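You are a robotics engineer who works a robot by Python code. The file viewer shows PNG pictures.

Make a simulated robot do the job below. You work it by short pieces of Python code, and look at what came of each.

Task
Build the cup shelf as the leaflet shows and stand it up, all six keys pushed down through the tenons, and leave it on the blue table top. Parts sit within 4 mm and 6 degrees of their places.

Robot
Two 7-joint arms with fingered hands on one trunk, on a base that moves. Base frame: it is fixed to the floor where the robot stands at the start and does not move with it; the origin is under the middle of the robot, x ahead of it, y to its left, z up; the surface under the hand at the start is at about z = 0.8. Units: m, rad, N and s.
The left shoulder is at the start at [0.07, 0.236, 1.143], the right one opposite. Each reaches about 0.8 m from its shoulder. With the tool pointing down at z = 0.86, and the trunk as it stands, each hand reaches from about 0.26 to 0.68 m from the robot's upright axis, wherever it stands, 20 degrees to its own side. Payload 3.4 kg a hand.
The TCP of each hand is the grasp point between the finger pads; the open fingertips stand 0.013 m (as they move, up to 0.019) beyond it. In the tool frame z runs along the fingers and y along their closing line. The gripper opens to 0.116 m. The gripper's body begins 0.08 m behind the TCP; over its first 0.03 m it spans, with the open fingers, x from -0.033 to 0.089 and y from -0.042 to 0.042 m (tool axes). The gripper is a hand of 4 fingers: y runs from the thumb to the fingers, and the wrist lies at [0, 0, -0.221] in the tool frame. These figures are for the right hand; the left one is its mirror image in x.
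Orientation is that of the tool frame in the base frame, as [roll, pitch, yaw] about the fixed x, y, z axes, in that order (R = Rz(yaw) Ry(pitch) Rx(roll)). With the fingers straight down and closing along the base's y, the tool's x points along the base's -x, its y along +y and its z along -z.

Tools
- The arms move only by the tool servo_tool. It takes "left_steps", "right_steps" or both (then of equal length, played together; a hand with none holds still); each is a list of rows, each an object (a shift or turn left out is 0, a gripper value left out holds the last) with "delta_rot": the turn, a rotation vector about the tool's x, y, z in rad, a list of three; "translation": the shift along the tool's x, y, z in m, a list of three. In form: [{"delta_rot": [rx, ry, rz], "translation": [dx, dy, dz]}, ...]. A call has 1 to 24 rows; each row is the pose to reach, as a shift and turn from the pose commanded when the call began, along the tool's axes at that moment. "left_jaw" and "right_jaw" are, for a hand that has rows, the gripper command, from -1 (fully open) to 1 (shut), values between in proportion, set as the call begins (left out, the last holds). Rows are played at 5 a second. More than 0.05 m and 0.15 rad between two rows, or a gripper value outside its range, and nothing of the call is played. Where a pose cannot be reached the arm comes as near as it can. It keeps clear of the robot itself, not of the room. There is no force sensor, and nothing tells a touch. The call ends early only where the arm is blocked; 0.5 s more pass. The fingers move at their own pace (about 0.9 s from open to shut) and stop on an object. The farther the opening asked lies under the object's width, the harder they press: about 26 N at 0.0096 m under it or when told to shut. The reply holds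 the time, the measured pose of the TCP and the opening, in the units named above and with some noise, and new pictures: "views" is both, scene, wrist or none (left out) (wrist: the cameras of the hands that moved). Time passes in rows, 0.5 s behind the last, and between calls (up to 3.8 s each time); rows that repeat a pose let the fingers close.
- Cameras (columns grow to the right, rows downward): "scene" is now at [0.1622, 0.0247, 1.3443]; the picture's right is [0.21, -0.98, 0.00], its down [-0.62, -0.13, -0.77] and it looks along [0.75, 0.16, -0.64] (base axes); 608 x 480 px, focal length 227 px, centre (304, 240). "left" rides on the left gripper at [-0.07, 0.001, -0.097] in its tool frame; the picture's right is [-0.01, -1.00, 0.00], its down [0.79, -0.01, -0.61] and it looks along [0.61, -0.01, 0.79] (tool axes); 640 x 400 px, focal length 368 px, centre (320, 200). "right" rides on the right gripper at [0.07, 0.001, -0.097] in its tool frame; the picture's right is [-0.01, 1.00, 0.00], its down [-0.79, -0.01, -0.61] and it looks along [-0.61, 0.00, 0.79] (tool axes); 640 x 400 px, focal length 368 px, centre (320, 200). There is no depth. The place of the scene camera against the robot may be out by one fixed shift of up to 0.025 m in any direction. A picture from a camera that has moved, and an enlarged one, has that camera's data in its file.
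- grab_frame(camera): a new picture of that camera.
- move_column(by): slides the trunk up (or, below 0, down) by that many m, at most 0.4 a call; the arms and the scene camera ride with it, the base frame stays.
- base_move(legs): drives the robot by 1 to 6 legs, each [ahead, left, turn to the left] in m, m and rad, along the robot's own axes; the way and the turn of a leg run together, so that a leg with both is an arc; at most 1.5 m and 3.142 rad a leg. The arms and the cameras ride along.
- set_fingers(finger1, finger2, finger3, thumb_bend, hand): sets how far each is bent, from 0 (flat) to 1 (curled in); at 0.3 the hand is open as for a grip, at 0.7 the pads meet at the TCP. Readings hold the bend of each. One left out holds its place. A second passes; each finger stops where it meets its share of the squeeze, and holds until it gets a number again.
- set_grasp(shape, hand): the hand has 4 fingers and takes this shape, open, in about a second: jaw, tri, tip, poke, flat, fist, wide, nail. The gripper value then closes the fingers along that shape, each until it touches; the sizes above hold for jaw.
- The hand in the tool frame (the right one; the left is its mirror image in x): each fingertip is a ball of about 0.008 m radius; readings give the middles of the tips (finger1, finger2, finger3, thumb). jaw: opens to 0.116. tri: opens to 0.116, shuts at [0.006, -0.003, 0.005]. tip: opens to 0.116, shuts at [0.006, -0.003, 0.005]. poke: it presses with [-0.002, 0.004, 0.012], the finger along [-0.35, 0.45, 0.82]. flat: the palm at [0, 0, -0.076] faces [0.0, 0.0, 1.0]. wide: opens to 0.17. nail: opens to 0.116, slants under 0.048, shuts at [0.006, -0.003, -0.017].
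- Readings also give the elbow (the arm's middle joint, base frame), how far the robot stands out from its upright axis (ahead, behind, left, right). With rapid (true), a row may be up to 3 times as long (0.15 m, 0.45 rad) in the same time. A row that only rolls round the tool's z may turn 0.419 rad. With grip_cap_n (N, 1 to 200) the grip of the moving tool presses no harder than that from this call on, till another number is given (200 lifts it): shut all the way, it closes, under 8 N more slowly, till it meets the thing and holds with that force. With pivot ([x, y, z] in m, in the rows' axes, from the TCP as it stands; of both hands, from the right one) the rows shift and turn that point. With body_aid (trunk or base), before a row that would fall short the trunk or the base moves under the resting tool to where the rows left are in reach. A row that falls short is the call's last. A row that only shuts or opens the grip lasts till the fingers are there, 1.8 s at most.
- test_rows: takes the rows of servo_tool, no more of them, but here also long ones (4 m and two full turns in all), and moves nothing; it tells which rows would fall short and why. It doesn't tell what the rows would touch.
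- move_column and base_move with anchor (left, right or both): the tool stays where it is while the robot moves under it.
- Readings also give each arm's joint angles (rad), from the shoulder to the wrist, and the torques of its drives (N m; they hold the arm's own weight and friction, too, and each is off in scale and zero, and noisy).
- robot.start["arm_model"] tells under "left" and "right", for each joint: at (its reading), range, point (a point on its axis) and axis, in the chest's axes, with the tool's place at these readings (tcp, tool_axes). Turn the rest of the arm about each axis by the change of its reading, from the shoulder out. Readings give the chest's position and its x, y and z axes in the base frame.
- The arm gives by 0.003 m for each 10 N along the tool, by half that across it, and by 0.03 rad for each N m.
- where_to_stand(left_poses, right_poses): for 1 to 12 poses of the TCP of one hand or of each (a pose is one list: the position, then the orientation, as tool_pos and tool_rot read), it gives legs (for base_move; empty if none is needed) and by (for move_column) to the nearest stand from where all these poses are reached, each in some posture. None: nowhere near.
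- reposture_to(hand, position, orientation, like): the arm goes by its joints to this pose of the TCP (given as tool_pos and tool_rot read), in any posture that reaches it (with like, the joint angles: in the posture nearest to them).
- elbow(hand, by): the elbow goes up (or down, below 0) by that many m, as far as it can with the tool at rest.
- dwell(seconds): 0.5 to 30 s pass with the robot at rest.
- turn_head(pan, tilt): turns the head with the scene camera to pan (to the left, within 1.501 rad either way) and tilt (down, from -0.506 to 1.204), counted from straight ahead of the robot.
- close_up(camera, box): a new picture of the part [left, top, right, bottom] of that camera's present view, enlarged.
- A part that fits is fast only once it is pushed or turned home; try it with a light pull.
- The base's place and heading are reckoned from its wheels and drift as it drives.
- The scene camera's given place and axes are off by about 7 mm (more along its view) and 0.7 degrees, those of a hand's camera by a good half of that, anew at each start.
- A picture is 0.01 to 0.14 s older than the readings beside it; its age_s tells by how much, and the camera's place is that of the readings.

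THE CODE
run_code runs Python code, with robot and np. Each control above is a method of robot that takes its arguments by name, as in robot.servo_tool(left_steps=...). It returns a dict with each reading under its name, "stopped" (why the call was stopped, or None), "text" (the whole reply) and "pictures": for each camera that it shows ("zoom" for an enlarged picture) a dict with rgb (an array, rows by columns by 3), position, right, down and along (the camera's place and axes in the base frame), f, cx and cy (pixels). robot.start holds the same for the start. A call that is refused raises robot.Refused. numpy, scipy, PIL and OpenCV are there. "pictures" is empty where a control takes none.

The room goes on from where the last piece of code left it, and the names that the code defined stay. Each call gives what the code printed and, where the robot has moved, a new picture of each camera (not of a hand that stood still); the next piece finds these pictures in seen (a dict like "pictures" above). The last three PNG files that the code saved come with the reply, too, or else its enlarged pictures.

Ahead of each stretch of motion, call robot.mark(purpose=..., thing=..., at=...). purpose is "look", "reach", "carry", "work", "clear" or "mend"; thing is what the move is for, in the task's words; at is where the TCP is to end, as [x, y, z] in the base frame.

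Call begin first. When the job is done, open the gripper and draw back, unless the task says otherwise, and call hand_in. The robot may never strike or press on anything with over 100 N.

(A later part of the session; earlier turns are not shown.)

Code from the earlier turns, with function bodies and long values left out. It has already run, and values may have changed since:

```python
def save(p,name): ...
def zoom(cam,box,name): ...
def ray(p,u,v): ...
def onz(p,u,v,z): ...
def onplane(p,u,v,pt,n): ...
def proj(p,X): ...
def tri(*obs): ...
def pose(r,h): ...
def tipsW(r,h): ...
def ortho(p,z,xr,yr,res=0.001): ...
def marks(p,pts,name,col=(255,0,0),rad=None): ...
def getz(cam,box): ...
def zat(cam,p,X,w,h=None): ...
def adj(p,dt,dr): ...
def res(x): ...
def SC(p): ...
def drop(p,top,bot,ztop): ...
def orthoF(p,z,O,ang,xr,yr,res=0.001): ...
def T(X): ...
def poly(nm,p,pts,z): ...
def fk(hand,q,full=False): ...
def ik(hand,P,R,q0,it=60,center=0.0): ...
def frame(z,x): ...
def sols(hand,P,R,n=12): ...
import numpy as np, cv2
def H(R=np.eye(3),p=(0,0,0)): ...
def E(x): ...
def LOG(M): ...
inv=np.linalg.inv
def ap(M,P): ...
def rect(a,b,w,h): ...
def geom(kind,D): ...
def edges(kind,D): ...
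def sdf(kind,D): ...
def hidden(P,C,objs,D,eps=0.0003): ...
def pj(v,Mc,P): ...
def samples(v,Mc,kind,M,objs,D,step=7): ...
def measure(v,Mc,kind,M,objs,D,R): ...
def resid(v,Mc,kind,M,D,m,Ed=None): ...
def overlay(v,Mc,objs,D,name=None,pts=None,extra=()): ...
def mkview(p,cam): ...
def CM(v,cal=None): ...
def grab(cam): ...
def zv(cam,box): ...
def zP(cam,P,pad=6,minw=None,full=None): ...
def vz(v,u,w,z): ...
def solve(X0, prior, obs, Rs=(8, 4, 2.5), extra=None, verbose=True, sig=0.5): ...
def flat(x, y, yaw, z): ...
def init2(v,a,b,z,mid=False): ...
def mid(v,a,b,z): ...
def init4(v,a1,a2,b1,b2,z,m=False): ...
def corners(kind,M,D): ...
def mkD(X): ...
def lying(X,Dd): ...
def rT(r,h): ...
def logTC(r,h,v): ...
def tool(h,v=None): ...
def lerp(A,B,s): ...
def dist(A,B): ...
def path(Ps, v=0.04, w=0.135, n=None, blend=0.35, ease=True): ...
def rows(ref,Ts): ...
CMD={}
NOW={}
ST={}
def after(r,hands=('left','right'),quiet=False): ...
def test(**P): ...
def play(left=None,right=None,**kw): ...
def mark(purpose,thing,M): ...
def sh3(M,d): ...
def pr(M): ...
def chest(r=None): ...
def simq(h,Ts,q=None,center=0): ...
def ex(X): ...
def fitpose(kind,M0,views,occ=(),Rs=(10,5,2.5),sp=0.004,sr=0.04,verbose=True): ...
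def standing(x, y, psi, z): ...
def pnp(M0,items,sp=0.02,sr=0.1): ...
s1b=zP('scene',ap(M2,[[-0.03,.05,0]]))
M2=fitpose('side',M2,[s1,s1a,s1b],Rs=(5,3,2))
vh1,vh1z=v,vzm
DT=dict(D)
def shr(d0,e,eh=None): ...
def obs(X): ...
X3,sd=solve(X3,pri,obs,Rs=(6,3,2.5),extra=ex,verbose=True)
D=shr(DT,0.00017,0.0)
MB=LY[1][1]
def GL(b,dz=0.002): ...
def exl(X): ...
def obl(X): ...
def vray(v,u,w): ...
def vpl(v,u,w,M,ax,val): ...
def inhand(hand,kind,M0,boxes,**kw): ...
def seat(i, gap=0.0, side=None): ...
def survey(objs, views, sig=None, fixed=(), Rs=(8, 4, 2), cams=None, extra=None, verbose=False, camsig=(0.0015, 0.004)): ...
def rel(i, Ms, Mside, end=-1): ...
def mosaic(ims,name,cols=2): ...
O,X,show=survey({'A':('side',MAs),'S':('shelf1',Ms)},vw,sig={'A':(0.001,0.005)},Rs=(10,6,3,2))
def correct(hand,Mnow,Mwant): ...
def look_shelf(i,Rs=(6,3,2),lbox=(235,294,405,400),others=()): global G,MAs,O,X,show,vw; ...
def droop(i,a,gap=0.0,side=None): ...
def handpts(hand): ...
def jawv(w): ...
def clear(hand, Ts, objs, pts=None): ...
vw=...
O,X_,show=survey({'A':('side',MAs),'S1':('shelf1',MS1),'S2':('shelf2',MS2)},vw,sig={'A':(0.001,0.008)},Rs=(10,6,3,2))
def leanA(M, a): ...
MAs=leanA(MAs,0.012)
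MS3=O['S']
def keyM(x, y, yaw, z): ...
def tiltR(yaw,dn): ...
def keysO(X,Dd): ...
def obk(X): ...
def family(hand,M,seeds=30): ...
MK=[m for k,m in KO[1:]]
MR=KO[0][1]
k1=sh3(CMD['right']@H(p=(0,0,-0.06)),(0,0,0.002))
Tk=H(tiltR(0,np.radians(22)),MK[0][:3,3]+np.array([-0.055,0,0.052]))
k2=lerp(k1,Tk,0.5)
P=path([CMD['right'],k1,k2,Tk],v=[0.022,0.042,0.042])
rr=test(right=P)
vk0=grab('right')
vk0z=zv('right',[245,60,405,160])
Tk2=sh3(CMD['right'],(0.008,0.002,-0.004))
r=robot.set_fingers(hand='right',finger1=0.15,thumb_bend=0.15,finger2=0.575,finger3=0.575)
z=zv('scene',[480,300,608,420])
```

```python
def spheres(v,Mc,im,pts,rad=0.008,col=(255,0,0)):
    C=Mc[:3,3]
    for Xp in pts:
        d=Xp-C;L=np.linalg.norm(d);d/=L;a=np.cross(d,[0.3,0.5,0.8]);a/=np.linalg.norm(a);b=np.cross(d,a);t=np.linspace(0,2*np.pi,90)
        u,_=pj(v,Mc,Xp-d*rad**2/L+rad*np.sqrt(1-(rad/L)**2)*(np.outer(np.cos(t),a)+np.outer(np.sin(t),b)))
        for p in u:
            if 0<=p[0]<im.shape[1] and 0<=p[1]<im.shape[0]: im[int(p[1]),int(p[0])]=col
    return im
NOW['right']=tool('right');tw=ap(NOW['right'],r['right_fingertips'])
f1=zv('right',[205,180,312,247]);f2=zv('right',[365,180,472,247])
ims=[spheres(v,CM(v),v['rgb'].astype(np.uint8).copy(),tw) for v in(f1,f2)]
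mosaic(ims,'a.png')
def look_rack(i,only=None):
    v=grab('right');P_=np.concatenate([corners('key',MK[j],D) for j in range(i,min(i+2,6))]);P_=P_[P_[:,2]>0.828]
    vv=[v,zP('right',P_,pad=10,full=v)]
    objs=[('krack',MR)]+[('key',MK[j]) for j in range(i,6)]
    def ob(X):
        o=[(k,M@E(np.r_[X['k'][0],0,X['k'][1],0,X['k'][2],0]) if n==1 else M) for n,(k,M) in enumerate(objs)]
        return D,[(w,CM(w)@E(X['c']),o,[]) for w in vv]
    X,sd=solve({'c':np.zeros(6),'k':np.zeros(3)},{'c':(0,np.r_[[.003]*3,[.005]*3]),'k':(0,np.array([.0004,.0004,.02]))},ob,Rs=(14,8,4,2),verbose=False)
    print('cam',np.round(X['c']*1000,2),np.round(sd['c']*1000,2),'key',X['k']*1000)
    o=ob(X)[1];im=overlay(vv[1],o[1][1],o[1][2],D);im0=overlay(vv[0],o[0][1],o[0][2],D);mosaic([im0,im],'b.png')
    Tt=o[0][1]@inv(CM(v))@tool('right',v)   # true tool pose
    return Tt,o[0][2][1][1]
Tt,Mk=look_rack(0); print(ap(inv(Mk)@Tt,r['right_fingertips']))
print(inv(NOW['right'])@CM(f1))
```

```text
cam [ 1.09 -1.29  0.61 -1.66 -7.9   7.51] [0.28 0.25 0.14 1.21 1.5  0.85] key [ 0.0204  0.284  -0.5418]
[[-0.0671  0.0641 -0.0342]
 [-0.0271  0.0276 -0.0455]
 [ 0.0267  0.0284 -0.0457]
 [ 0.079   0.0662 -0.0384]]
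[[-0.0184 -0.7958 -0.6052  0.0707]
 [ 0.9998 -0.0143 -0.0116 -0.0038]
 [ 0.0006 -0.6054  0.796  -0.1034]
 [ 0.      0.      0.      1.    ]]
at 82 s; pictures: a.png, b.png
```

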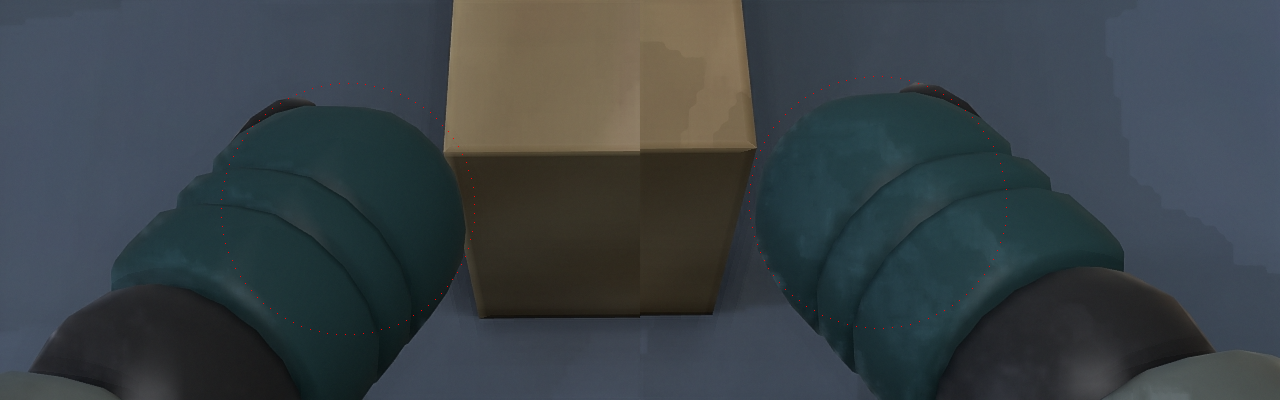

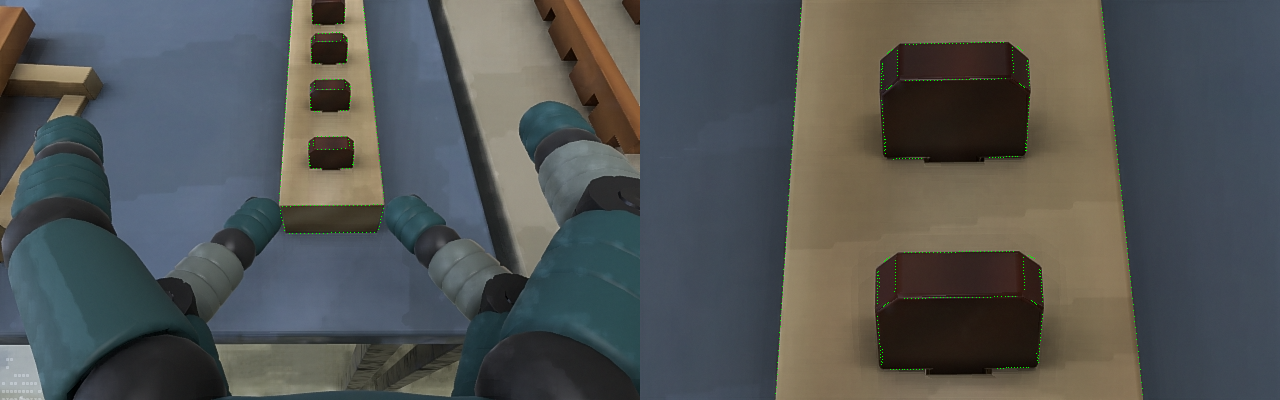

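```python
vf=grab('scene');tw=ap(Tt,r['right_fingertips'])
z=zP('scene',np.vstack([tw[1:3],MK[0][:3,3]]),full=vf)
im=overlay(z,CM(z),[('krack',MR)]+[('key',m) for m in MK],D);spheres(z,CM(z),im,tw)
Tc=inv(NOW['right'])@CM(f1)
Ttool=vh1['M']@E(X3['right'])@E(X3['vh'])@inv(Tc)
tA=ap(Ttool,[[0.0191,0.0494,0.0054],[-0.019,0.0563,0.0057],[-0.0193,-0.0549,0.0057],[0.0189,-0.0468,0.0049]])
im2=overlay(s1b,CM(s1b),[('side',M2@E(X3['h']))],D);spheres(s1b,CM(s1b),im2,tA)
up=lambda a,b,k=3:cv2.resize(a[b[1]:b[3],b[0]:b[2]],None,fx=k,fy=k,interpolation=cv2.INTER_NEAREST)
mosaic([im],'a.png',1);mosaic([up(im2,(180,100,380,280))],'b.png',1)
im3=spheres(vk0,CM(vk0),vk0['rgb'].astype(np.uint8).copy(),ap(tool('right',vk0),[[0.019,0.066,0.005],[-0.019,0.066,0.005],[-0.019,-0.066,0.005],[0.019,-0.066,0.005]]))
mosaic([up(im3,(60,80,220,280)),up(im3,(460,80,620,280))],'c.png')
```

```text
at 82 s; pictures: a.png, b.png, c.png
```

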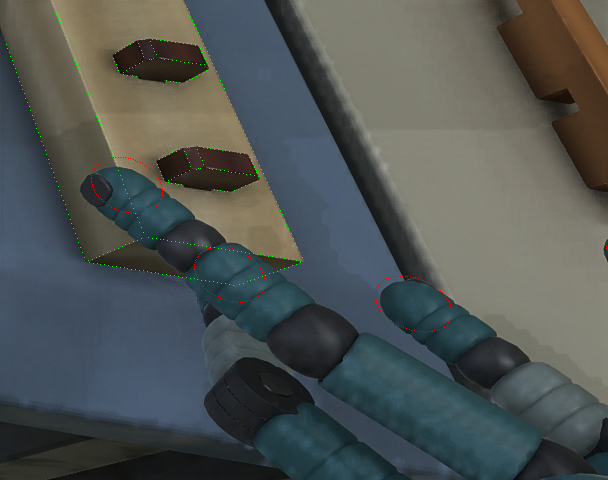

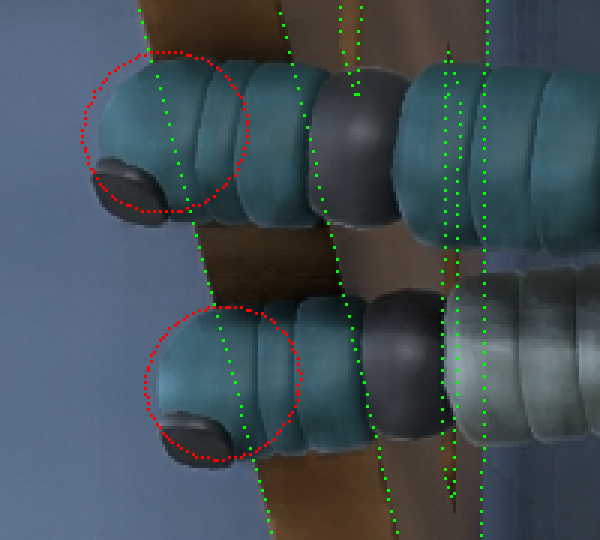

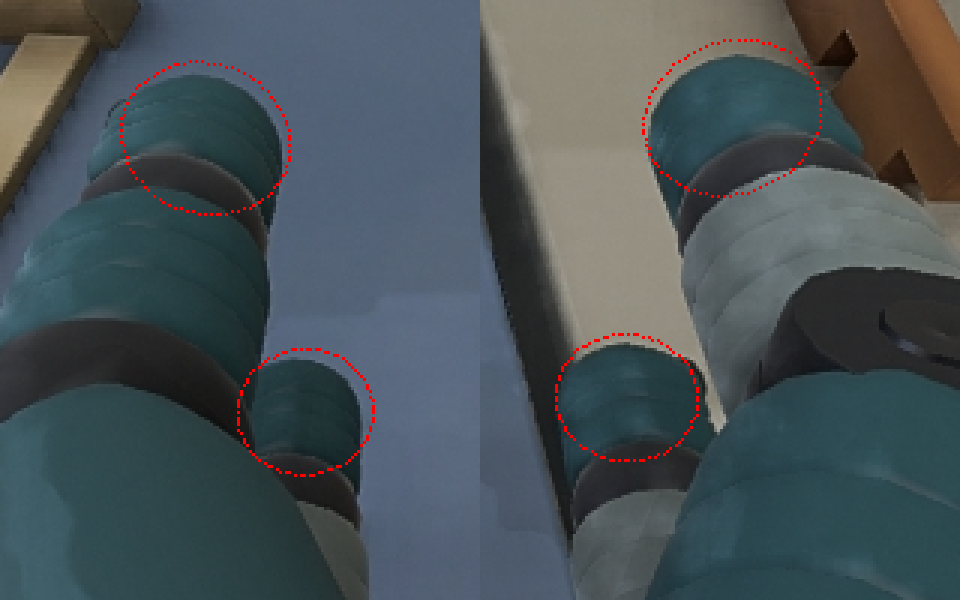

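```python
PIN=np.array([-0.019,0,0.0036]); DN_=np.radians(22)
def pinchpose(Mk,c=-0.0025,b=0.0103,dn=None):
    dn=DN_ if dn is None else dn
    return Mk@H(frame([0,-np.sin(dn),np.cos(dn)],[0,1,0]),(0,b,c))@H(p=-PIN)
Tp=correct('right',Tt,pinchpose(Mk))
P=path([CMD['right'],sh3(Tp,(-0.012,0,0.003)),Tp],v=[0.015,0.007]); print(len(P))
mark('reach','key 1',Tp); r=play(right=P); print(r['right_fingertips'],r['right_bend'])
```

```text
6
right pos [ 0.6037 -0.3941  0.8589] err mm [ 2.88 -1.22 -0.77] mrad [ 0.2 -5.5  7.5] open 0.1442 q [-0.731, 0.065, 0.66, 2.318, -2.03, 0.658, -2.271]
t 84.0 chest [0.2017, 0.0747, 1.1423]
[[0.0192, 0.0796, -0.0023], [-0.019, 0.0267, 0.0051], [-0.0185, -0.0271, 0.005], [0.0191, -0.0796, -0.0018]] [0.16, 0.57, 0.57, 0.18]
at 84 s; pictures: scene, right
```

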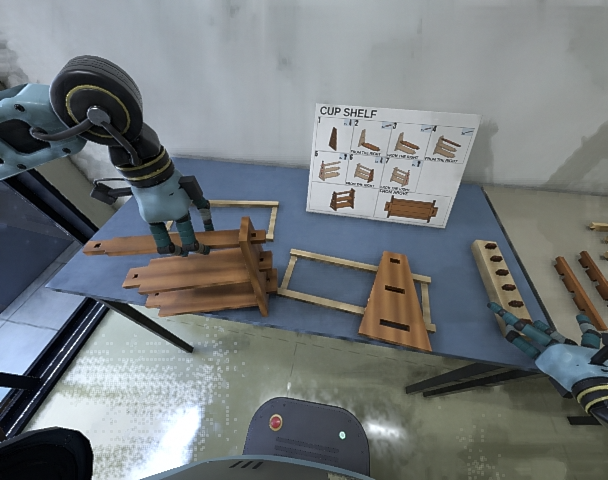

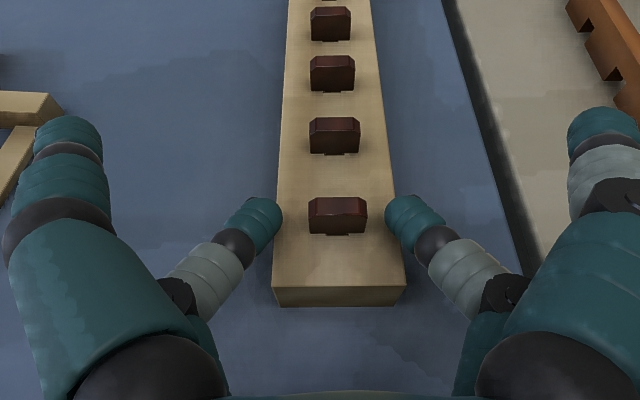

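```python
def at_key(i):
    global Tt,Mk
    Tt,Mk=look_rack(i); tips=np.array(ST['r']['right_fingertips'])-np.array([0,0,0.0014])
    print('pinch in key frame mm',np.round(ap(inv(Mk)@Tt,PIN)*1000,2),'tips',np.round(ap(inv(Mk)@Tt,tips[1:3])*1000,1).ravel(),'rot mrad',np.round(LOG(inv(pinchpose(Mk))@Tt)[3:]*1000,1))
    vf=grab('scene');z=zP('scene',MK[i][:3,3],full=vf)
    im=overlay(z,CM(z),[('krack',MR)]+[('key',m) for m in MK[i:]],D);spheres(z,CM(z),im,ap(Tt,tips));mosaic([im],'a.png',1)
at_key(0)
```

```text
cam [ 1.33 -1.27  1.18 -0.55 -9.9   8.93] [0.2  0.15 0.09 0.93 1.29 0.81] key [ 0.2888  0.0064 -0.5257]
pinch in key frame mm [ 1.    9.78 -1.68] tips [-25.7   9.6  -1.6  28.1  10.4  -1.5] rot mrad [ 1.  -0.6  6.5]
at 84 s; pictures: b.png, a.png
```

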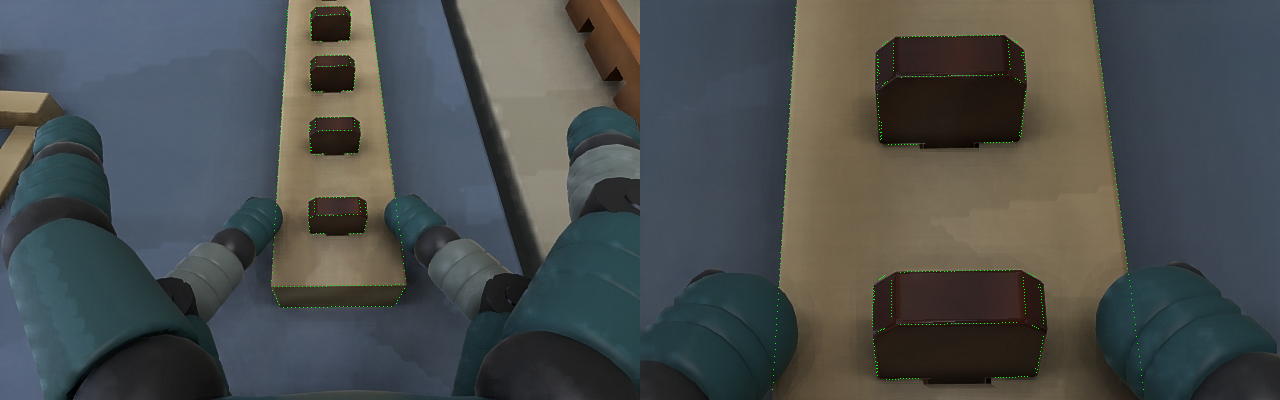

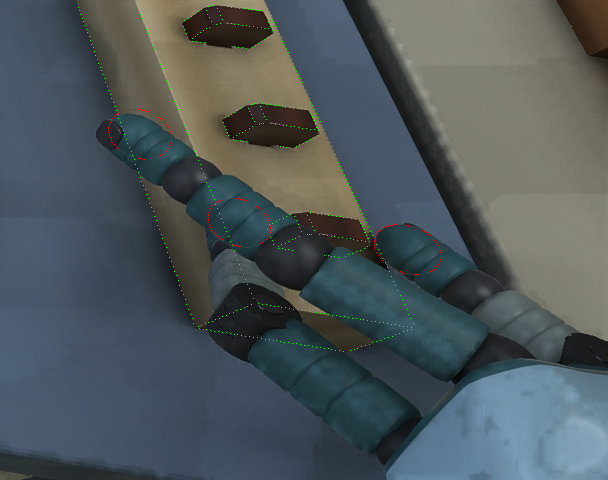

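```python
Tp=correct('right',Tt,pinchpose(Mk)); r=play(right=[Tp])
r=robot.set_fingers(hand='right',finger2=0.72,finger3=0.72); after(r,('right',)); print(r['right_fingertips'],r['right_bend'])
```

```text
right pos [ 0.6024 -0.3946  0.859 ] err mm [ 2.38 -0.92 -1.18] mrad [-1.2 -1.9  7.3] open 0.1442 q [-0.735, 0.063, 0.661, 2.321, -2.033, 0.656, -2.274]
t 84.5 chest [0.2017, 0.0747, 1.1423]
right pos [ 0.602  -0.3946  0.8592] err mm [ 1.99 -0.89 -0.92] mrad [-1.5 -2.2  7.1] open 0.1442 q [-0.735, 0.063, 0.663, 2.323, -2.032, 0.656, -2.274]
t 85.4 chest [0.2016, 0.0747, 1.1423]
[[0.0192, 0.0796, -0.0023], [-0.0195, 0.017, 0.0058], [-0.0193, -0.0167, 0.0057], [0.0191, -0.0796, -0.0018]] [0.16, 0.63, 0.64, 0.18]
at 85 s; pictures: scene
```

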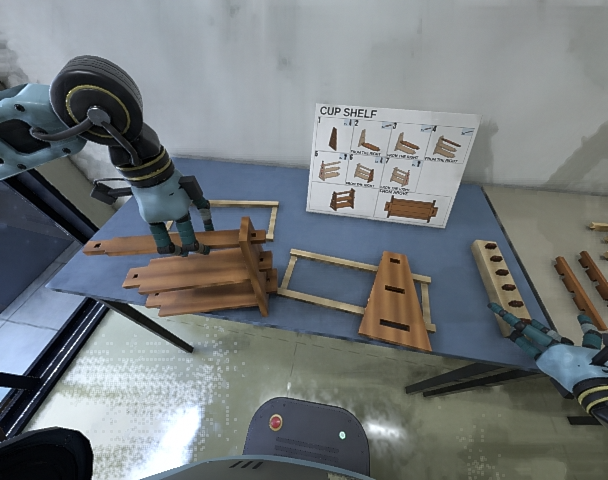

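```python
at_key(0)
```

```text
cam [ 0.86 -1.82  0.9   1.27 -5.75  8.23] [0.2  0.16 0.1  0.94 1.3  0.83] key [0.6025 0.6395 1.8197]
pinch in key frame mm [-0.11 10.81 -3.53] tips [-17.1  10.1  -3.   16.6  10.2  -2.9] rot mrad [-6.1 -1.5 -3.6]
at 85 s; pictures: b.png, a.png
```

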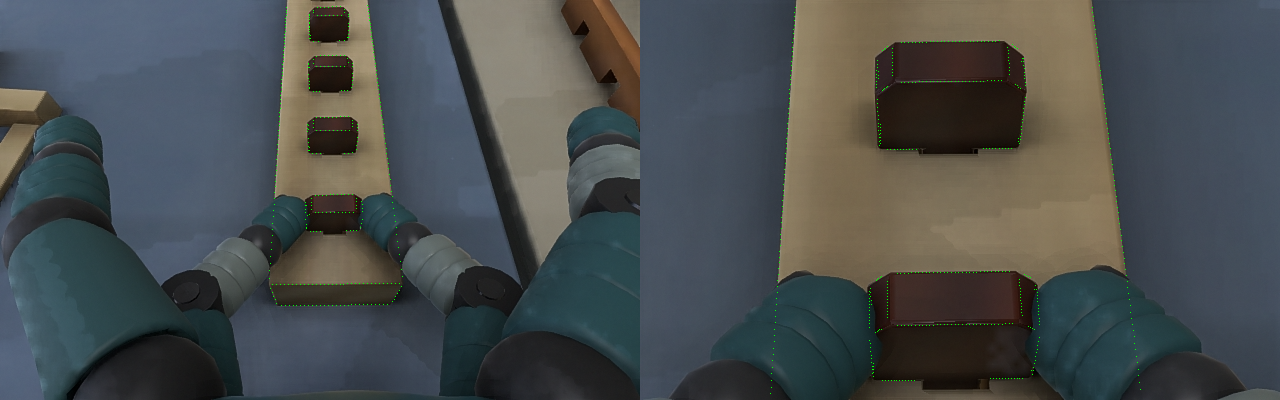

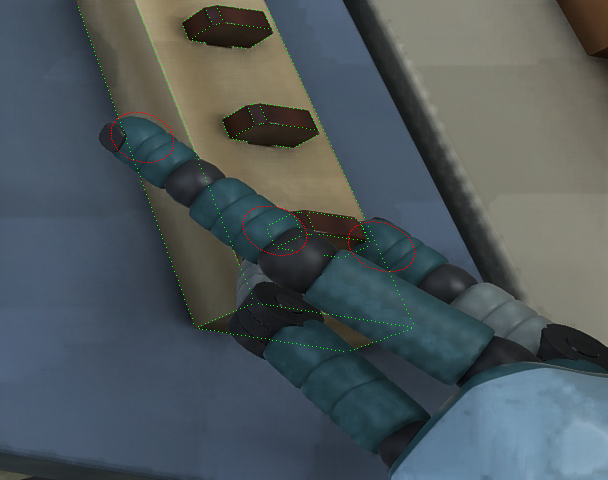

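```python
GK=inv(Tt)@Mk
mark('carry','key 1',sh3(CMD['right'],(0,0,0.04)))
r=play(right=path([CMD['right'],sh3(CMD['right'],(0,0,0.042))],v=0.011)); print(r['right_fingertips'])
kk=zv('right',[275,180,395,280]); save(kk,'a.png')
NOW['right']=tool('right');z=zP('scene',(NOW['right']@GK)[:3,3]);save(z,'b.png')
```

```text
right pos [ 0.6029 -0.3941  0.9003] err mm [ 2.87 -0.43 -1.89] mrad [-1.  -2.4  6.5] open 0.1442 q [-0.728, 0.086, 0.737, 2.429, -2.08, 0.756, -2.129]
t 87.0 chest [0.2017, 0.0747, 1.1423]
[[0.0192, 0.0796, -0.0023], [-0.0195, 0.017, 0.0058], [-0.0193, -0.0167, 0.0057], [0.0191, -0.0796, -0.0018]]
at 87 s; pictures: scene, right, a.png, b.png
```

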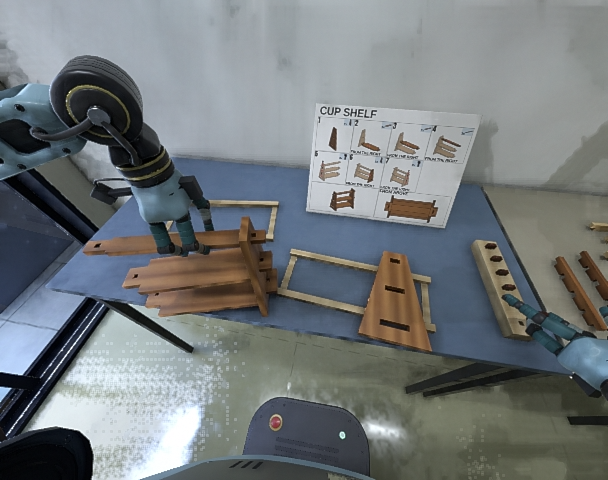

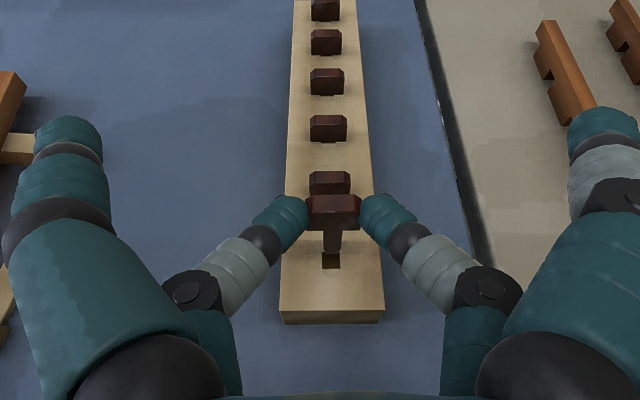

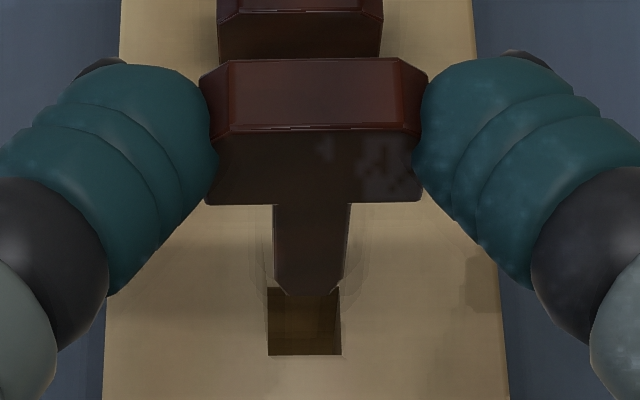

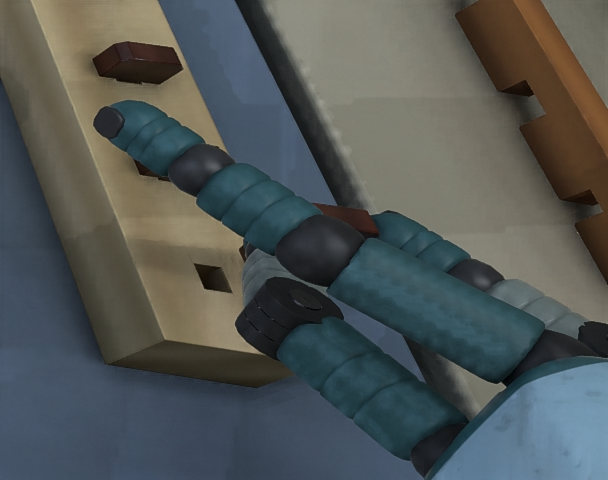

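```python
_geom=geom
def geom(kind,D):
    if kind=='key':
        w=D['kw']/2;s=D['ks']/2;h=D['kh'];l=D['kl'];c=D['kc'];c2=D['kc2'];p=D.get('kp',0.001);pl=D.get('kpl',0.0025)
        return [np.array([[-s+p,-l],[s-p,-l],[s,-l+pl],[s,0],[w,0],[w,h-c2],[w-c,h],[-w+c,h],[-w,h-c2],[-w,0],[-s,0],[-s,-l+pl]])],D['kt']
    return _geom(kind,D)
Mh=NOW['right']@GK
for u in[(286,296),(334,294),(275,280),(345,278),(273,205),(351,203)]: print(u,np.round(vpl(kk,*u,Mh,2,-0.004)*1000,2))
print(np.round([vpl(kk,*u,Mh,1,0.016) for u in[(230,60),(397,58),(230,132),(407,128)]],4)*1000)
print(np.round([vpl(kk,*u,MK[0],1,0) for u in[(268,287),(339,287),(268,355),(342,354)]],4)*1000)
# head sizes from the upright keys in the rack
vv=[vk0z]
KN2=['kw','kh','kt','kc','kc2']
def ob(X):
    Dd=dict(D);Dd.update(dict(zip(KN2,X['D'])));o=[('krack',MR)]+[('key',MK[j]@E(np.r_[X['k%d'%j][0],0,X['k%d'%j][1],0,0,0])) for j in range(4)]
    return Dd,[(w,CM(w)@E(X['c']),o,[]) for w in (vk0,vk0z)]
X0_={'c':np.array([1.09,-1.29,0.61,-1.66,-7.9,7.51])/1000,'D':np.array([D[k] for k in KN2])};X0_.update({'k%d'%j:np.zeros(2) for j in range(4)})
p_={'c':(0,np.r_[[.003]*3,[.005]*3]),'D':(X0_['D'],0.001)};p_.update({'k%d'%j:(0,0.0003) for j in range(4)})
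Xk,sd=solve(X0_,p_,ob,Rs=(8,4,2),verbose=False);print(Xk['D']*1000,sd['D']*1000)
```

```text
(286, 296) [  2.74 -23.29  -4.  ]
(334, 294) [ -2.73 -22.89  -4.  ]
(275, 280) [  3.98 -18.59  -4.  ]
(345, 278) [ -3.81 -18.31  -4.  ]
(273, 205) [ 4.13  0.54 -4.  ]
(351, 203) [-3.68  0.74 -4.  ]
[[ 8.  16.   3.7]
 [-7.7 16.   3.6]
 [ 8.  16.  -4. ]
 [-8.2 16.  -3.9]]
[[ 5.5  0.   3.7]
 [-3.6  0.   3.7]
 [ 5.5  0.  -5.3]
 [-3.6  0.  -5.3]]
[22.0092 15.1859  7.7629  2.6767  3.2878] [0.0322 0.0484 0.0368 0.0199 0.074 ]
at 87 s; pictures: none, as the robot has not moved
```

```python
D.update(kw=.0219,kh=.0153,kt=.0077,kc=.0026,kc2=.003,kl=.0238,ks=.0078,kp=.0012,kpl=.0045);DT.update(kl=.024,kp=.0012,kpl=.0045)
def key_inhand(name='c.png'):
    global GK
    v=zv('right',[275,180,395,280]);T_=tool('right',v)
    M=fitpose('key',T_@GK,[v],Rs=(10,5,2.5),sp=0.0007,sr=0.03);GK=inv(T_)@M
    overlay(v,CM(v),[('key',M)],D,name);print('pinch in key',ap(inv(GK),PIN)*1000,'rot',np.round(LOG(pinchpose(np.eye(4))@GK)[3:]*1000))
key_inhand()
ASM={'A':('side',MAs),'S1':('shelf1',droop(1,0.069,0.0004)),'S2':('shelf2',droop(2,0.069,0.0004)),'S3':('shelf3',MS3)}
def joint_res(o,side='A',end=-1,which=(1,2,3),sg=0.0003):
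    r=[]
    for i in which:
        p=ap(inv(o[side][1])@o['S%d'%i][1],[0,end*0.122,0]);r+=[p[0]/(sg*1.5),(p[1]-DT['z%d'%i])/sg]
        r.append(LOG(inv(seat(i,0,o[side][1]))@o['S%d'%i][1])[4]/0.006 if end==-1 else 0)
    return np.array(r)
def scan(Rs=(10,6,3,2),more=(),extra=joint_res,sig=None):
    global ASM,show,vw,X
    vf=grab('scene');A_=ASM['A'][1]
    pts=[ap(A_,[0,.19,0]),ap(A_,[-0.02,.05,0.01]),ap(ASM['S1'][1],[-0.01,.11,0]),ap(ASM['S2'][1],[0,.11,0]),ap(ASM['S3'][1],[0,.11,0])]
    vw=[zP('scene',p,full=vf) for p in pts]+list(more)
    O,X,show=survey(ASM,vw,sig=sig or {k:(0.002,0.012) for k in ASM},Rs=Rs,extra=extra)
    ASM={k:(ASM[k][0],O[k]) for k in ASM}
    for i in(1,2,3): rel(i,O['S%d'%i],O['A'])
    print(O['A'])
scan();show(1,'a.png');show(3,'b.png');MAs=ASM['A'][1]
```

```text
fit [(0, 'key', 143, 0.48)]
 d [ 0.09 -1.64  0.97 12.    6.41  3.24] sd [0.01 0.17 0.09 1.26 1.62 0.77]
pinch in key [-0.136  12.4007 -4.6471] rot [11. 11.  9.]
  A [ -0.48   0.18   6.36 -26.21 -13.09  -1.38] sd [0.14 0.24 0.06 0.35 0.8  0.74]
  S1 [-1.06 -3.8   0.72  7.35  3.35  4.75] sd [0.13 0.08 0.21 1.23 2.31 0.68]
  S2 [-1.59 -3.63  1.16  7.91 20.71 12.39] sd [0.14 0.08 0.19 1.02 1.6  0.7 ]
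  S3 [ 0.93 -0.92 -0.15  2.36 21.47 -6.49] sd [0.15 0.07 0.18 0.97 1.88 0.86]
tip across/gap/up mm [  0.5  -37.47   1.11] pitch(+far end up)/roll/yaw mrad [-35.5   1.7  17.7]
tip across/gap/up mm [  1.03 -39.47   1.41] pitch(+far end up)/roll/yaw mrad [-35.   19.2  25. ]
tip across/gap/up mm [  0.29 -39.61  -0.96] pitch(+far end up)/roll/yaw mrad [26.9 23.   0.9]
[[ 0.9704 -0.0093  0.2414  0.6089]
 [ 0.2416  0.0307 -0.9699  0.1657]
 [ 0.0016  0.9995  0.0321  0.7987]
 [ 0.      0.      0.      1.    ]]
at 87 s; pictures: c.png, a.png, b.png
```

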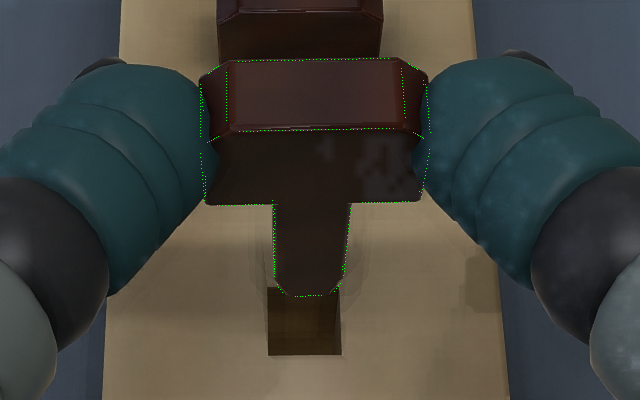

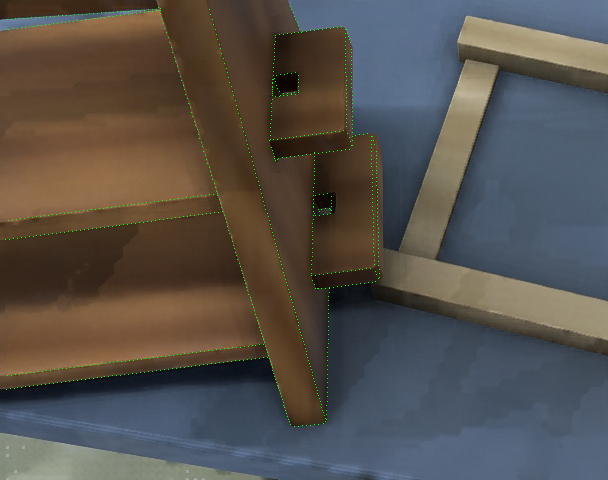

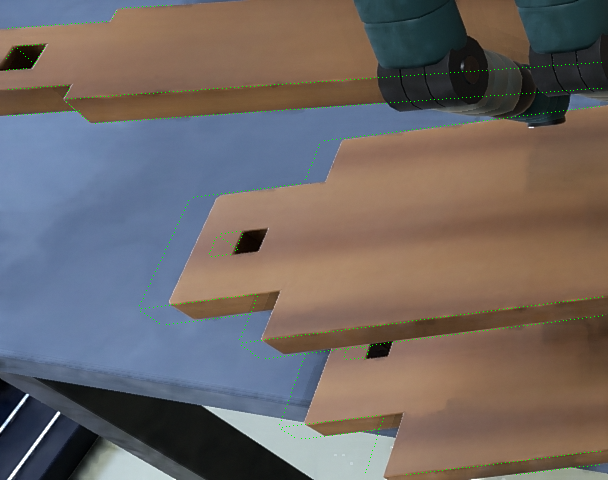

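```python
ASM['S1']=('shelf1',droop(1,0.069,0.0004));ASM['S2']=('shelf2',droop(2,0.069,0.0004));ASM['S3']=('shelf3',MS3)
scan();show(1,'a.png');show(3,'b.png');MAs=ASM['A'][1]
print(ap(ASM['S1'][1],[[.03,.155,-.006],[-.03,.155,-.006],[.055,.115,-.006]]))
GK=inv(Tt)@Mk
def key_inhand(name='c.png',sp=0.0002):
    global GK
    v=zv('right',[275,180,395,280]);T_=tool('right',v);M0=T_@GK
    Mc=CM(v);d=ap(M0,[0,0.008,0])-Mc[:3,3];L0=np.linalg.norm(d)
    def ob(X): return D,[(v,Mc,[('key',M0@E(X['x']))],[])]
    X,sd=solve({'x':np.zeros(6)},{'x':(0,np.r_[[.001]*3,[.04]*3])},ob,Rs=(10,5,2.5),verbose=False,extra=lambda X:(np.linalg.norm(ap(M0@E(X['x']),[0,0.008,0])-Mc[:3,3])-L0)/0.00005)
    M=M0@E(X['x']);GK=inv(T_)@M
    overlay(v,Mc,[('key',M)],D,name);print('pinch in key',ap(inv(GK),PIN)*1000,'rot',np.round(LOG(pinchpose(np.eye(4))@GK)[3:]*1000))
key_inhand()
```

```text
A [ 0.23 -0.45 -0.06 -0.12  1.66 -0.89] sd [0.12 0.22 0.06 0.35 0.81 0.74]
  S1 [ 0.02 -0.26 -0.45  0.94 -3.04  1.59] sd [0.09 0.07 0.18 0.87 1.65 0.5 ]
  S2 [ 0.36 -0.29 -0.33 -0.01  1.05  1.69] sd [0.1  0.07 0.14 0.66 0.82 0.46]
  S3 [ 1.17 -0.83 -0.39  4.83 18.79 -4.29] sd [0.14 0.07 0.17 0.91 1.92 0.81]
tip across/gap/up mm [ -0.05 -39.45   2.11] pitch(+far end up)/roll/yaw mrad [-67.9  -3.8   0. ]
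tip across/gap/up mm [  0.24 -39.48   2.38] pitch(+far end up)/roll/yaw mrad [-68.9   0.3  -0. ]
tip across/gap/up mm [  0.41 -39.58  -1.14] pitch(+far end up)/roll/yaw mrad [29.5 19.4  1.4]
[[ 0.97   -0.0085  0.243   0.6091]
 [ 0.2432  0.0311 -0.9695  0.1658]
 [ 0.0007  0.9995  0.0322  0.7982]
 [ 0.      0.      0.      1.    ]]
[[0.571  0.4414 0.7986]
 [0.5128 0.4268 0.7983]
 [0.6049 0.4088 0.8027]]
pinch in key [-0.2812 10.7384 -3.7026] rot [3. 8. 6.]
at 87 s; pictures: a.png, b.png, c.png
```

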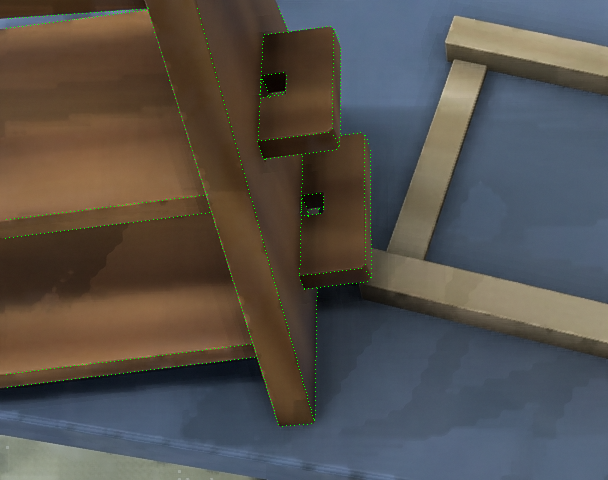

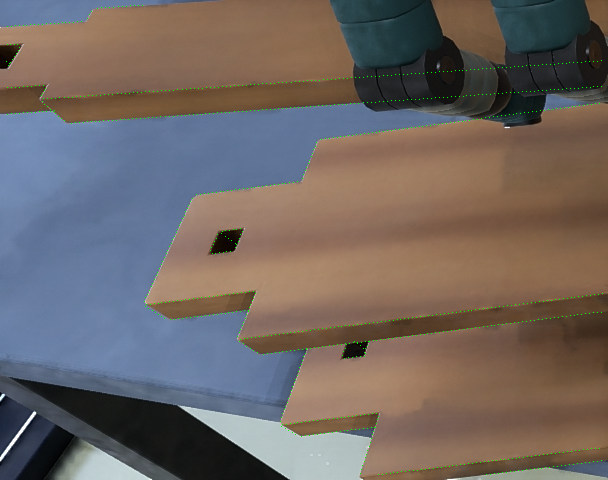

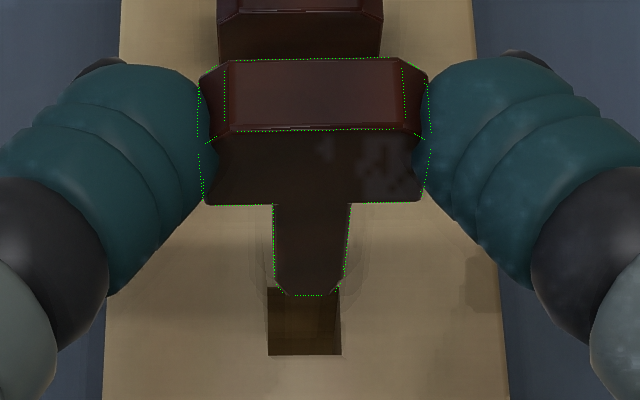

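```python
def keyseat(i,up=0.,away=0.,tilt=0.,side=None,lat=0.):
    M=(MAs if side is None else side)@H(np.diag([-1.,1,-1]),(lat,DT['z%d'%i]+0.0068+up,0.007+0.0043+away))
    return M@H(p=(0,-0.024,0))@E([0,0,0,-tilt,0,0])@H(p=(0,0.024,0))
offR=np.array([0.0,0.001,0.0])
def key_path(i,side=None):
    Tpre=sh3(keyseat(i,0.029,0.004,0.04,side)@inv(GK),-offR)
    out=(MAs if side is None else side)[:3,2]
    k3=sh3(Tpre,out*0.05+np.array([0,0,0.004]))
    k2=lerp(CMD['right'],k3,0.5);k2[:3,3]=[0.63,-0.16,max(0.925,k2[2,3])]
    return path([CMD['right'],k2,k3,Tpre],v=[0.043,0.043,0.017],w=0.14)
P=key_path(1);print(len(P))
def kpts():
    return np.vstack([corners('key',GK,DT),[[x,y,z] for x in(-.03,-.01) for y,z in((.027,.012),(.04,-.015),(.058,-.04),(-.027,.012),(-.04,-.015),(-.058,-.04))],[[.019,s*.08,.008] for s in(-1,1)],[[.089,y,z] for y in(-.015,.015) for z in(-.085,-.125)],[[x,y,-0.1] for x in(-.033,.033) for y in(-.045,.045)]])
print(clear('right',P,[('side',MB),('krack',MR)]+list(ASM.values()),kpts()));print(np.round(simq('right',P)[-1],2))
rr=test(right=P)
if rr['text'].startswith('every'):
    mark('carry','key 1',keyseat(1)@inv(GK)); r=play(right=P)
```

```text
18
[[122 105  88  66  42  37  38  38  36  34  51  75  84  91 101 111 121 125]
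 [ 20  35  61  76  93 115 134 158 186 218 254 293 328 357 379 394 409 415]
 [445 410 377 345 314 284 255 225 196 167 138 110  82  56  36  21   9   3]
 [426 393 361 331 302 275 248 221 195 169 144 114  77  44  20   6   4   4]
 [423 389 355 324 293 264 235 207 178 150 123  97  73  46  30  26  21  19]
 [437 402 369 338 308 279 251 224 198 173 151 131 115  98  75  59  43  36]]
[ 0.48  0.12 -0.67  1.59 -1.7   1.26 -2.65  0.    0.35]
every row is in reach
right fingertips at the last pose, as now bent (base frame): [[0.603, 0.373, 0.918], [0.554, 0.335, 0.879], [0.525, 0.318, 0.878], [0.467, 0.29, 0.916]]
right pos [0.6119 0.1502 0.8979] err mm [-0.78 -0.78 -0.37] mrad [ 0.6 -4.6  0.3] open 0.1443 q [0.447, 0.115, -0.648, 1.621, -1.728, 1.283, -2.653]
t 91.8 chest [0.2017, 0.0776, 1.1438]
at 92 s; pictures: scene, right
```

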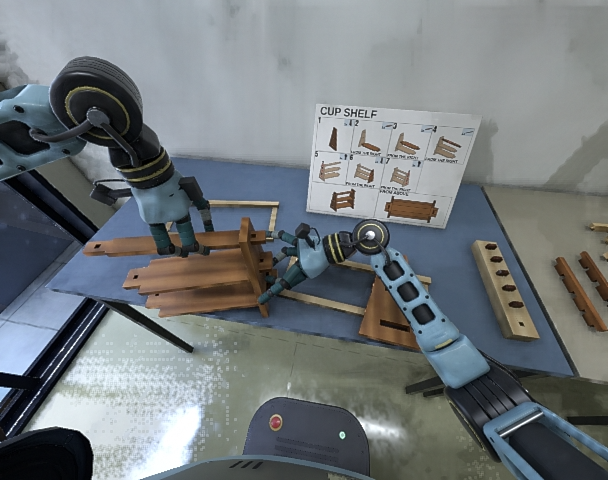

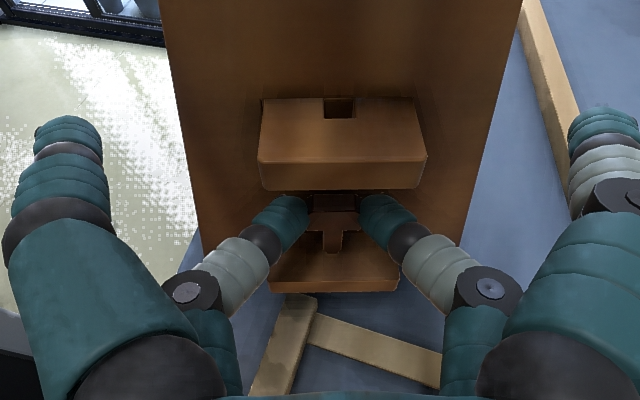

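```python
KEYS={}
def look_key(i,side='A',end=-1,Rs=(10,6,3,2),inhand=True):
    global ASM,MAs,Mkey,XC,vw,show
    v=grab('right');T_=tool('right',v);Mk0=T_@GK;vf=grab('scene');A_=ASM[side][1]
    vz_=zv('right',[255,180,415,300]);vm=zv('right',[200,70,470,300])
    vw=[v,vm,vz_,zP('scene',ap(A_,[0,DT['z%d'%i]+0.025,0.015]),full=vf),zP('scene',ap(A_,[0,.19,0]),full=vf)]
    names=list(ASM)
    def OB(X):
        W_=A_@E(X['W'])@inv(A_);return {n:(ASM[n][0],W_@ASM[n][1]@(E(X['s']) if n=='S%d'%i else np.eye(4))) for n in names},W_
    def ob(X):
        o,W_=OB(X);Mc=CM(v)@E(X['c']);key=('key',Mc@inv(CM(v))@Mk0@E(X['k']))
        ks=[('key',W_@m) for m in KEYS.values()]
        return D,[(w,Mc if w['cam']=='right' else CM(w),[o[side]]+[o['S%d'%j] for j in(1,2,3)]+[key],ks+[o[n] for n in o if n!=side and n[0]!='S']) for w in vw]
    X0_=dict(W=np.zeros(6),s=np.zeros(6),c=XC.copy(),k=np.zeros(6))
    p_=dict(W=(0,np.r_[[.002]*3,[.01]*3]),s=(0,np.r_[[.0004]*3,[.001]*3]),c=(0,np.r_[[.002]*3,[.005]*3]),k=(0,np.r_[[.0003]*3,[.02]*3] if inhand else np.r_[[.002]*3,[.05]*3]))
    X,sd=solve(X0_,p_,ob,Rs=Rs,verbose=False)
    for n in X: print(' ',n,np.round(X[n]*1000,2))
    _,o=ob(X);ASM,W_=OB(X);XC=X['c'];MAs=ASM['A'][1];Mkey=o[0][2][-1][1]
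    for n in KEYS: KEYS[n]=W_@KEYS[n]
    Ks=keyseat(i,side=ASM[side][1]);R_=inv(Ks)@Mkey;Ms=ASM['S%d'%i][1]
    hole=ap(inv(Ks)@Ms,[0,end*(0.115+0.0235),0.006])
    print('tip lat/up/toward wall',np.round(ap(R_,[0,-0.024,0])*1000,2),'head',np.round(R_[:3,3]*1000,2),'rot',np.round(LOG(R_)[3:]*1000),'hole outer edge',np.round(hole*1000,2))
    mosaic([overlay(vw[2],o[2][1],o[2][2],D,extra=o[2][3]),(255*(vw[2]['rgb']/255.)**0.6)],'a.png');mosaic([overlay(vw[3],o[3][1],o[3][2],D,extra=o[3][3]),vw[3]['rgb']],'b.png')
    return hole
XC=np.zeros(6); hole=look_key(1)
```

```text
W [-0.22  0.61 -0.01 -0.78  0.42  1.57]
  s [ 0.38 -0.19 -1.05  0.77  0.23 -0.07]
  c [-0.24 -1.21  0.85 -6.06  3.52 -0.28]
  k [-0.09 -0.13  0.29  6.48  4.03  9.11]
tip lat/up/toward wall [ 0.42  3.35 -4.94] head [ 0.35 27.34 -5.61] rot [-28.   2.   3.] hole outer edge [-0.3  -0.96 -4.56]
at 92 s; pictures: a.png, b.png
```

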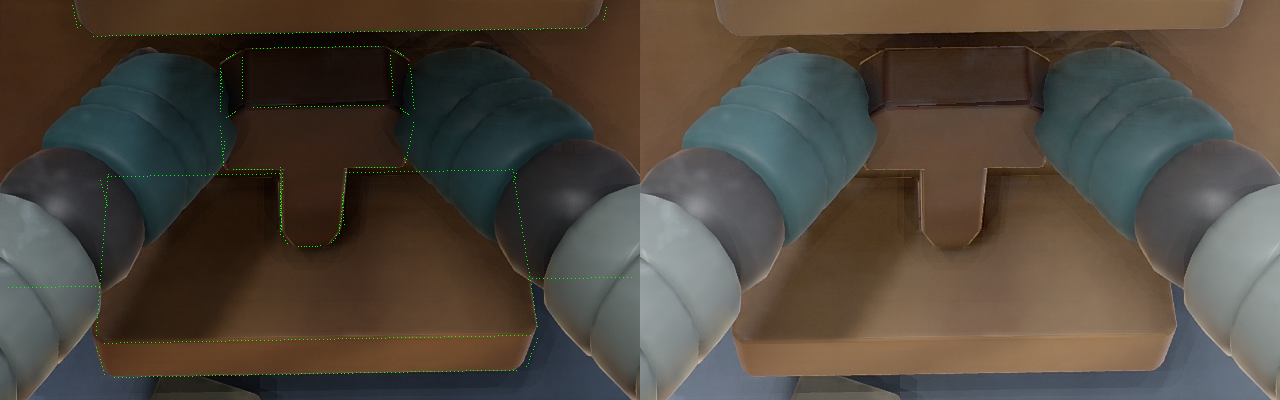

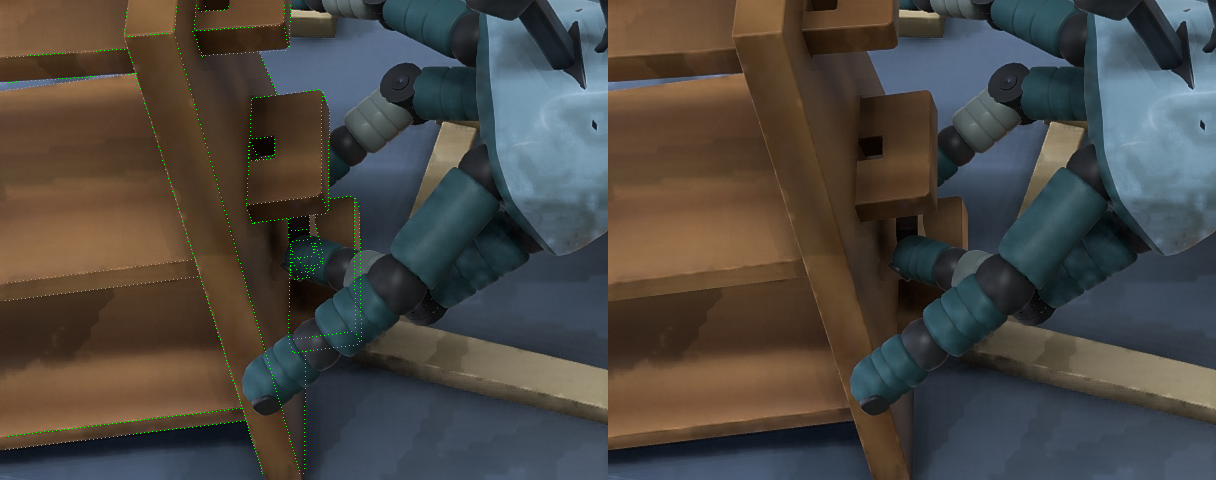

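```python
def kmove(i,specs,lat,side=None): return [correct('right',Mkey,keyseat(i,u,a,t,side,lat=-lat)) for u,a,t in specs]
mark('work','key 1',keyseat(1)@inv(GK))
r=play(right=kmove(1,[(0.027,0.002,0.03),(0.0255,0.0002,0.03),(0.023,0.0,0.03),(0.020,0.0,0.025),(0.017,0.0,0.02)],hole[0]))
```

```text
right pos [0.6134 0.1538 0.8881] err mm [ 1.37 -2.27  0.39] mrad [-2.3 -6.4  3. ] open 0.1443 q [0.449, 0.108, -0.661, 1.597, -1.738, 1.271, -2.67]
t 93.3 chest [0.2018, 0.0757, 1.1442]
at 93 s; pictures: scene, right
```

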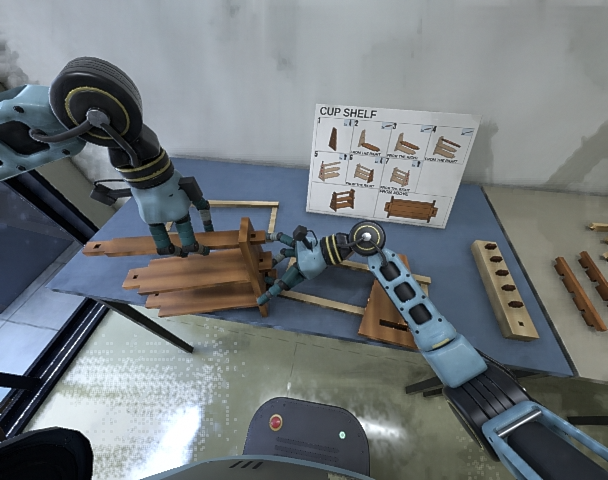

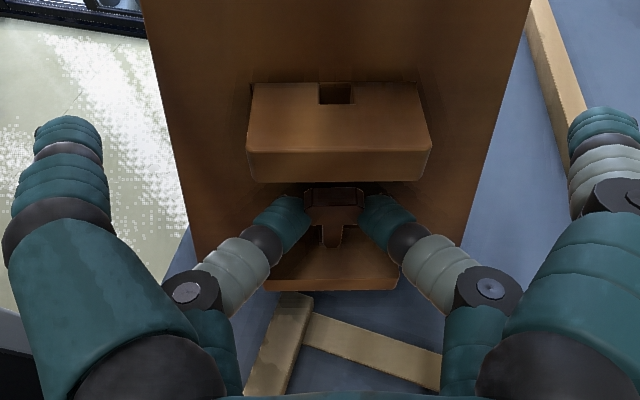

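```python
hole=look_key(1); print(ST['r']['right_fingertips'])
```

```text
W [ 0.13 -0.19 -0.13  0.17  0.68 -0.01]
  s [-0.2   0.27  0.5  -0.51  0.48 -0.93]
  c [-0.97 -1.12 -0.56 -1.77  3.83 -1.  ]
  k [ 0.21  1.77  0.22 79.99 27.94  9.51]
tip lat/up/toward wall [-0.97 -2.76 -4.34] head [-0.92 21.21 -3.08] rot [53. 26. -2.] hole outer edge [ 0.02 -0.41 -4.25]
[[0.0192, 0.0796, -0.0023], [-0.0195, 0.017, 0.0058], [-0.0192, -0.0156, 0.0057], [0.0191, -0.0796, -0.0018]]
at 93 s; pictures: a.png, b.png
```

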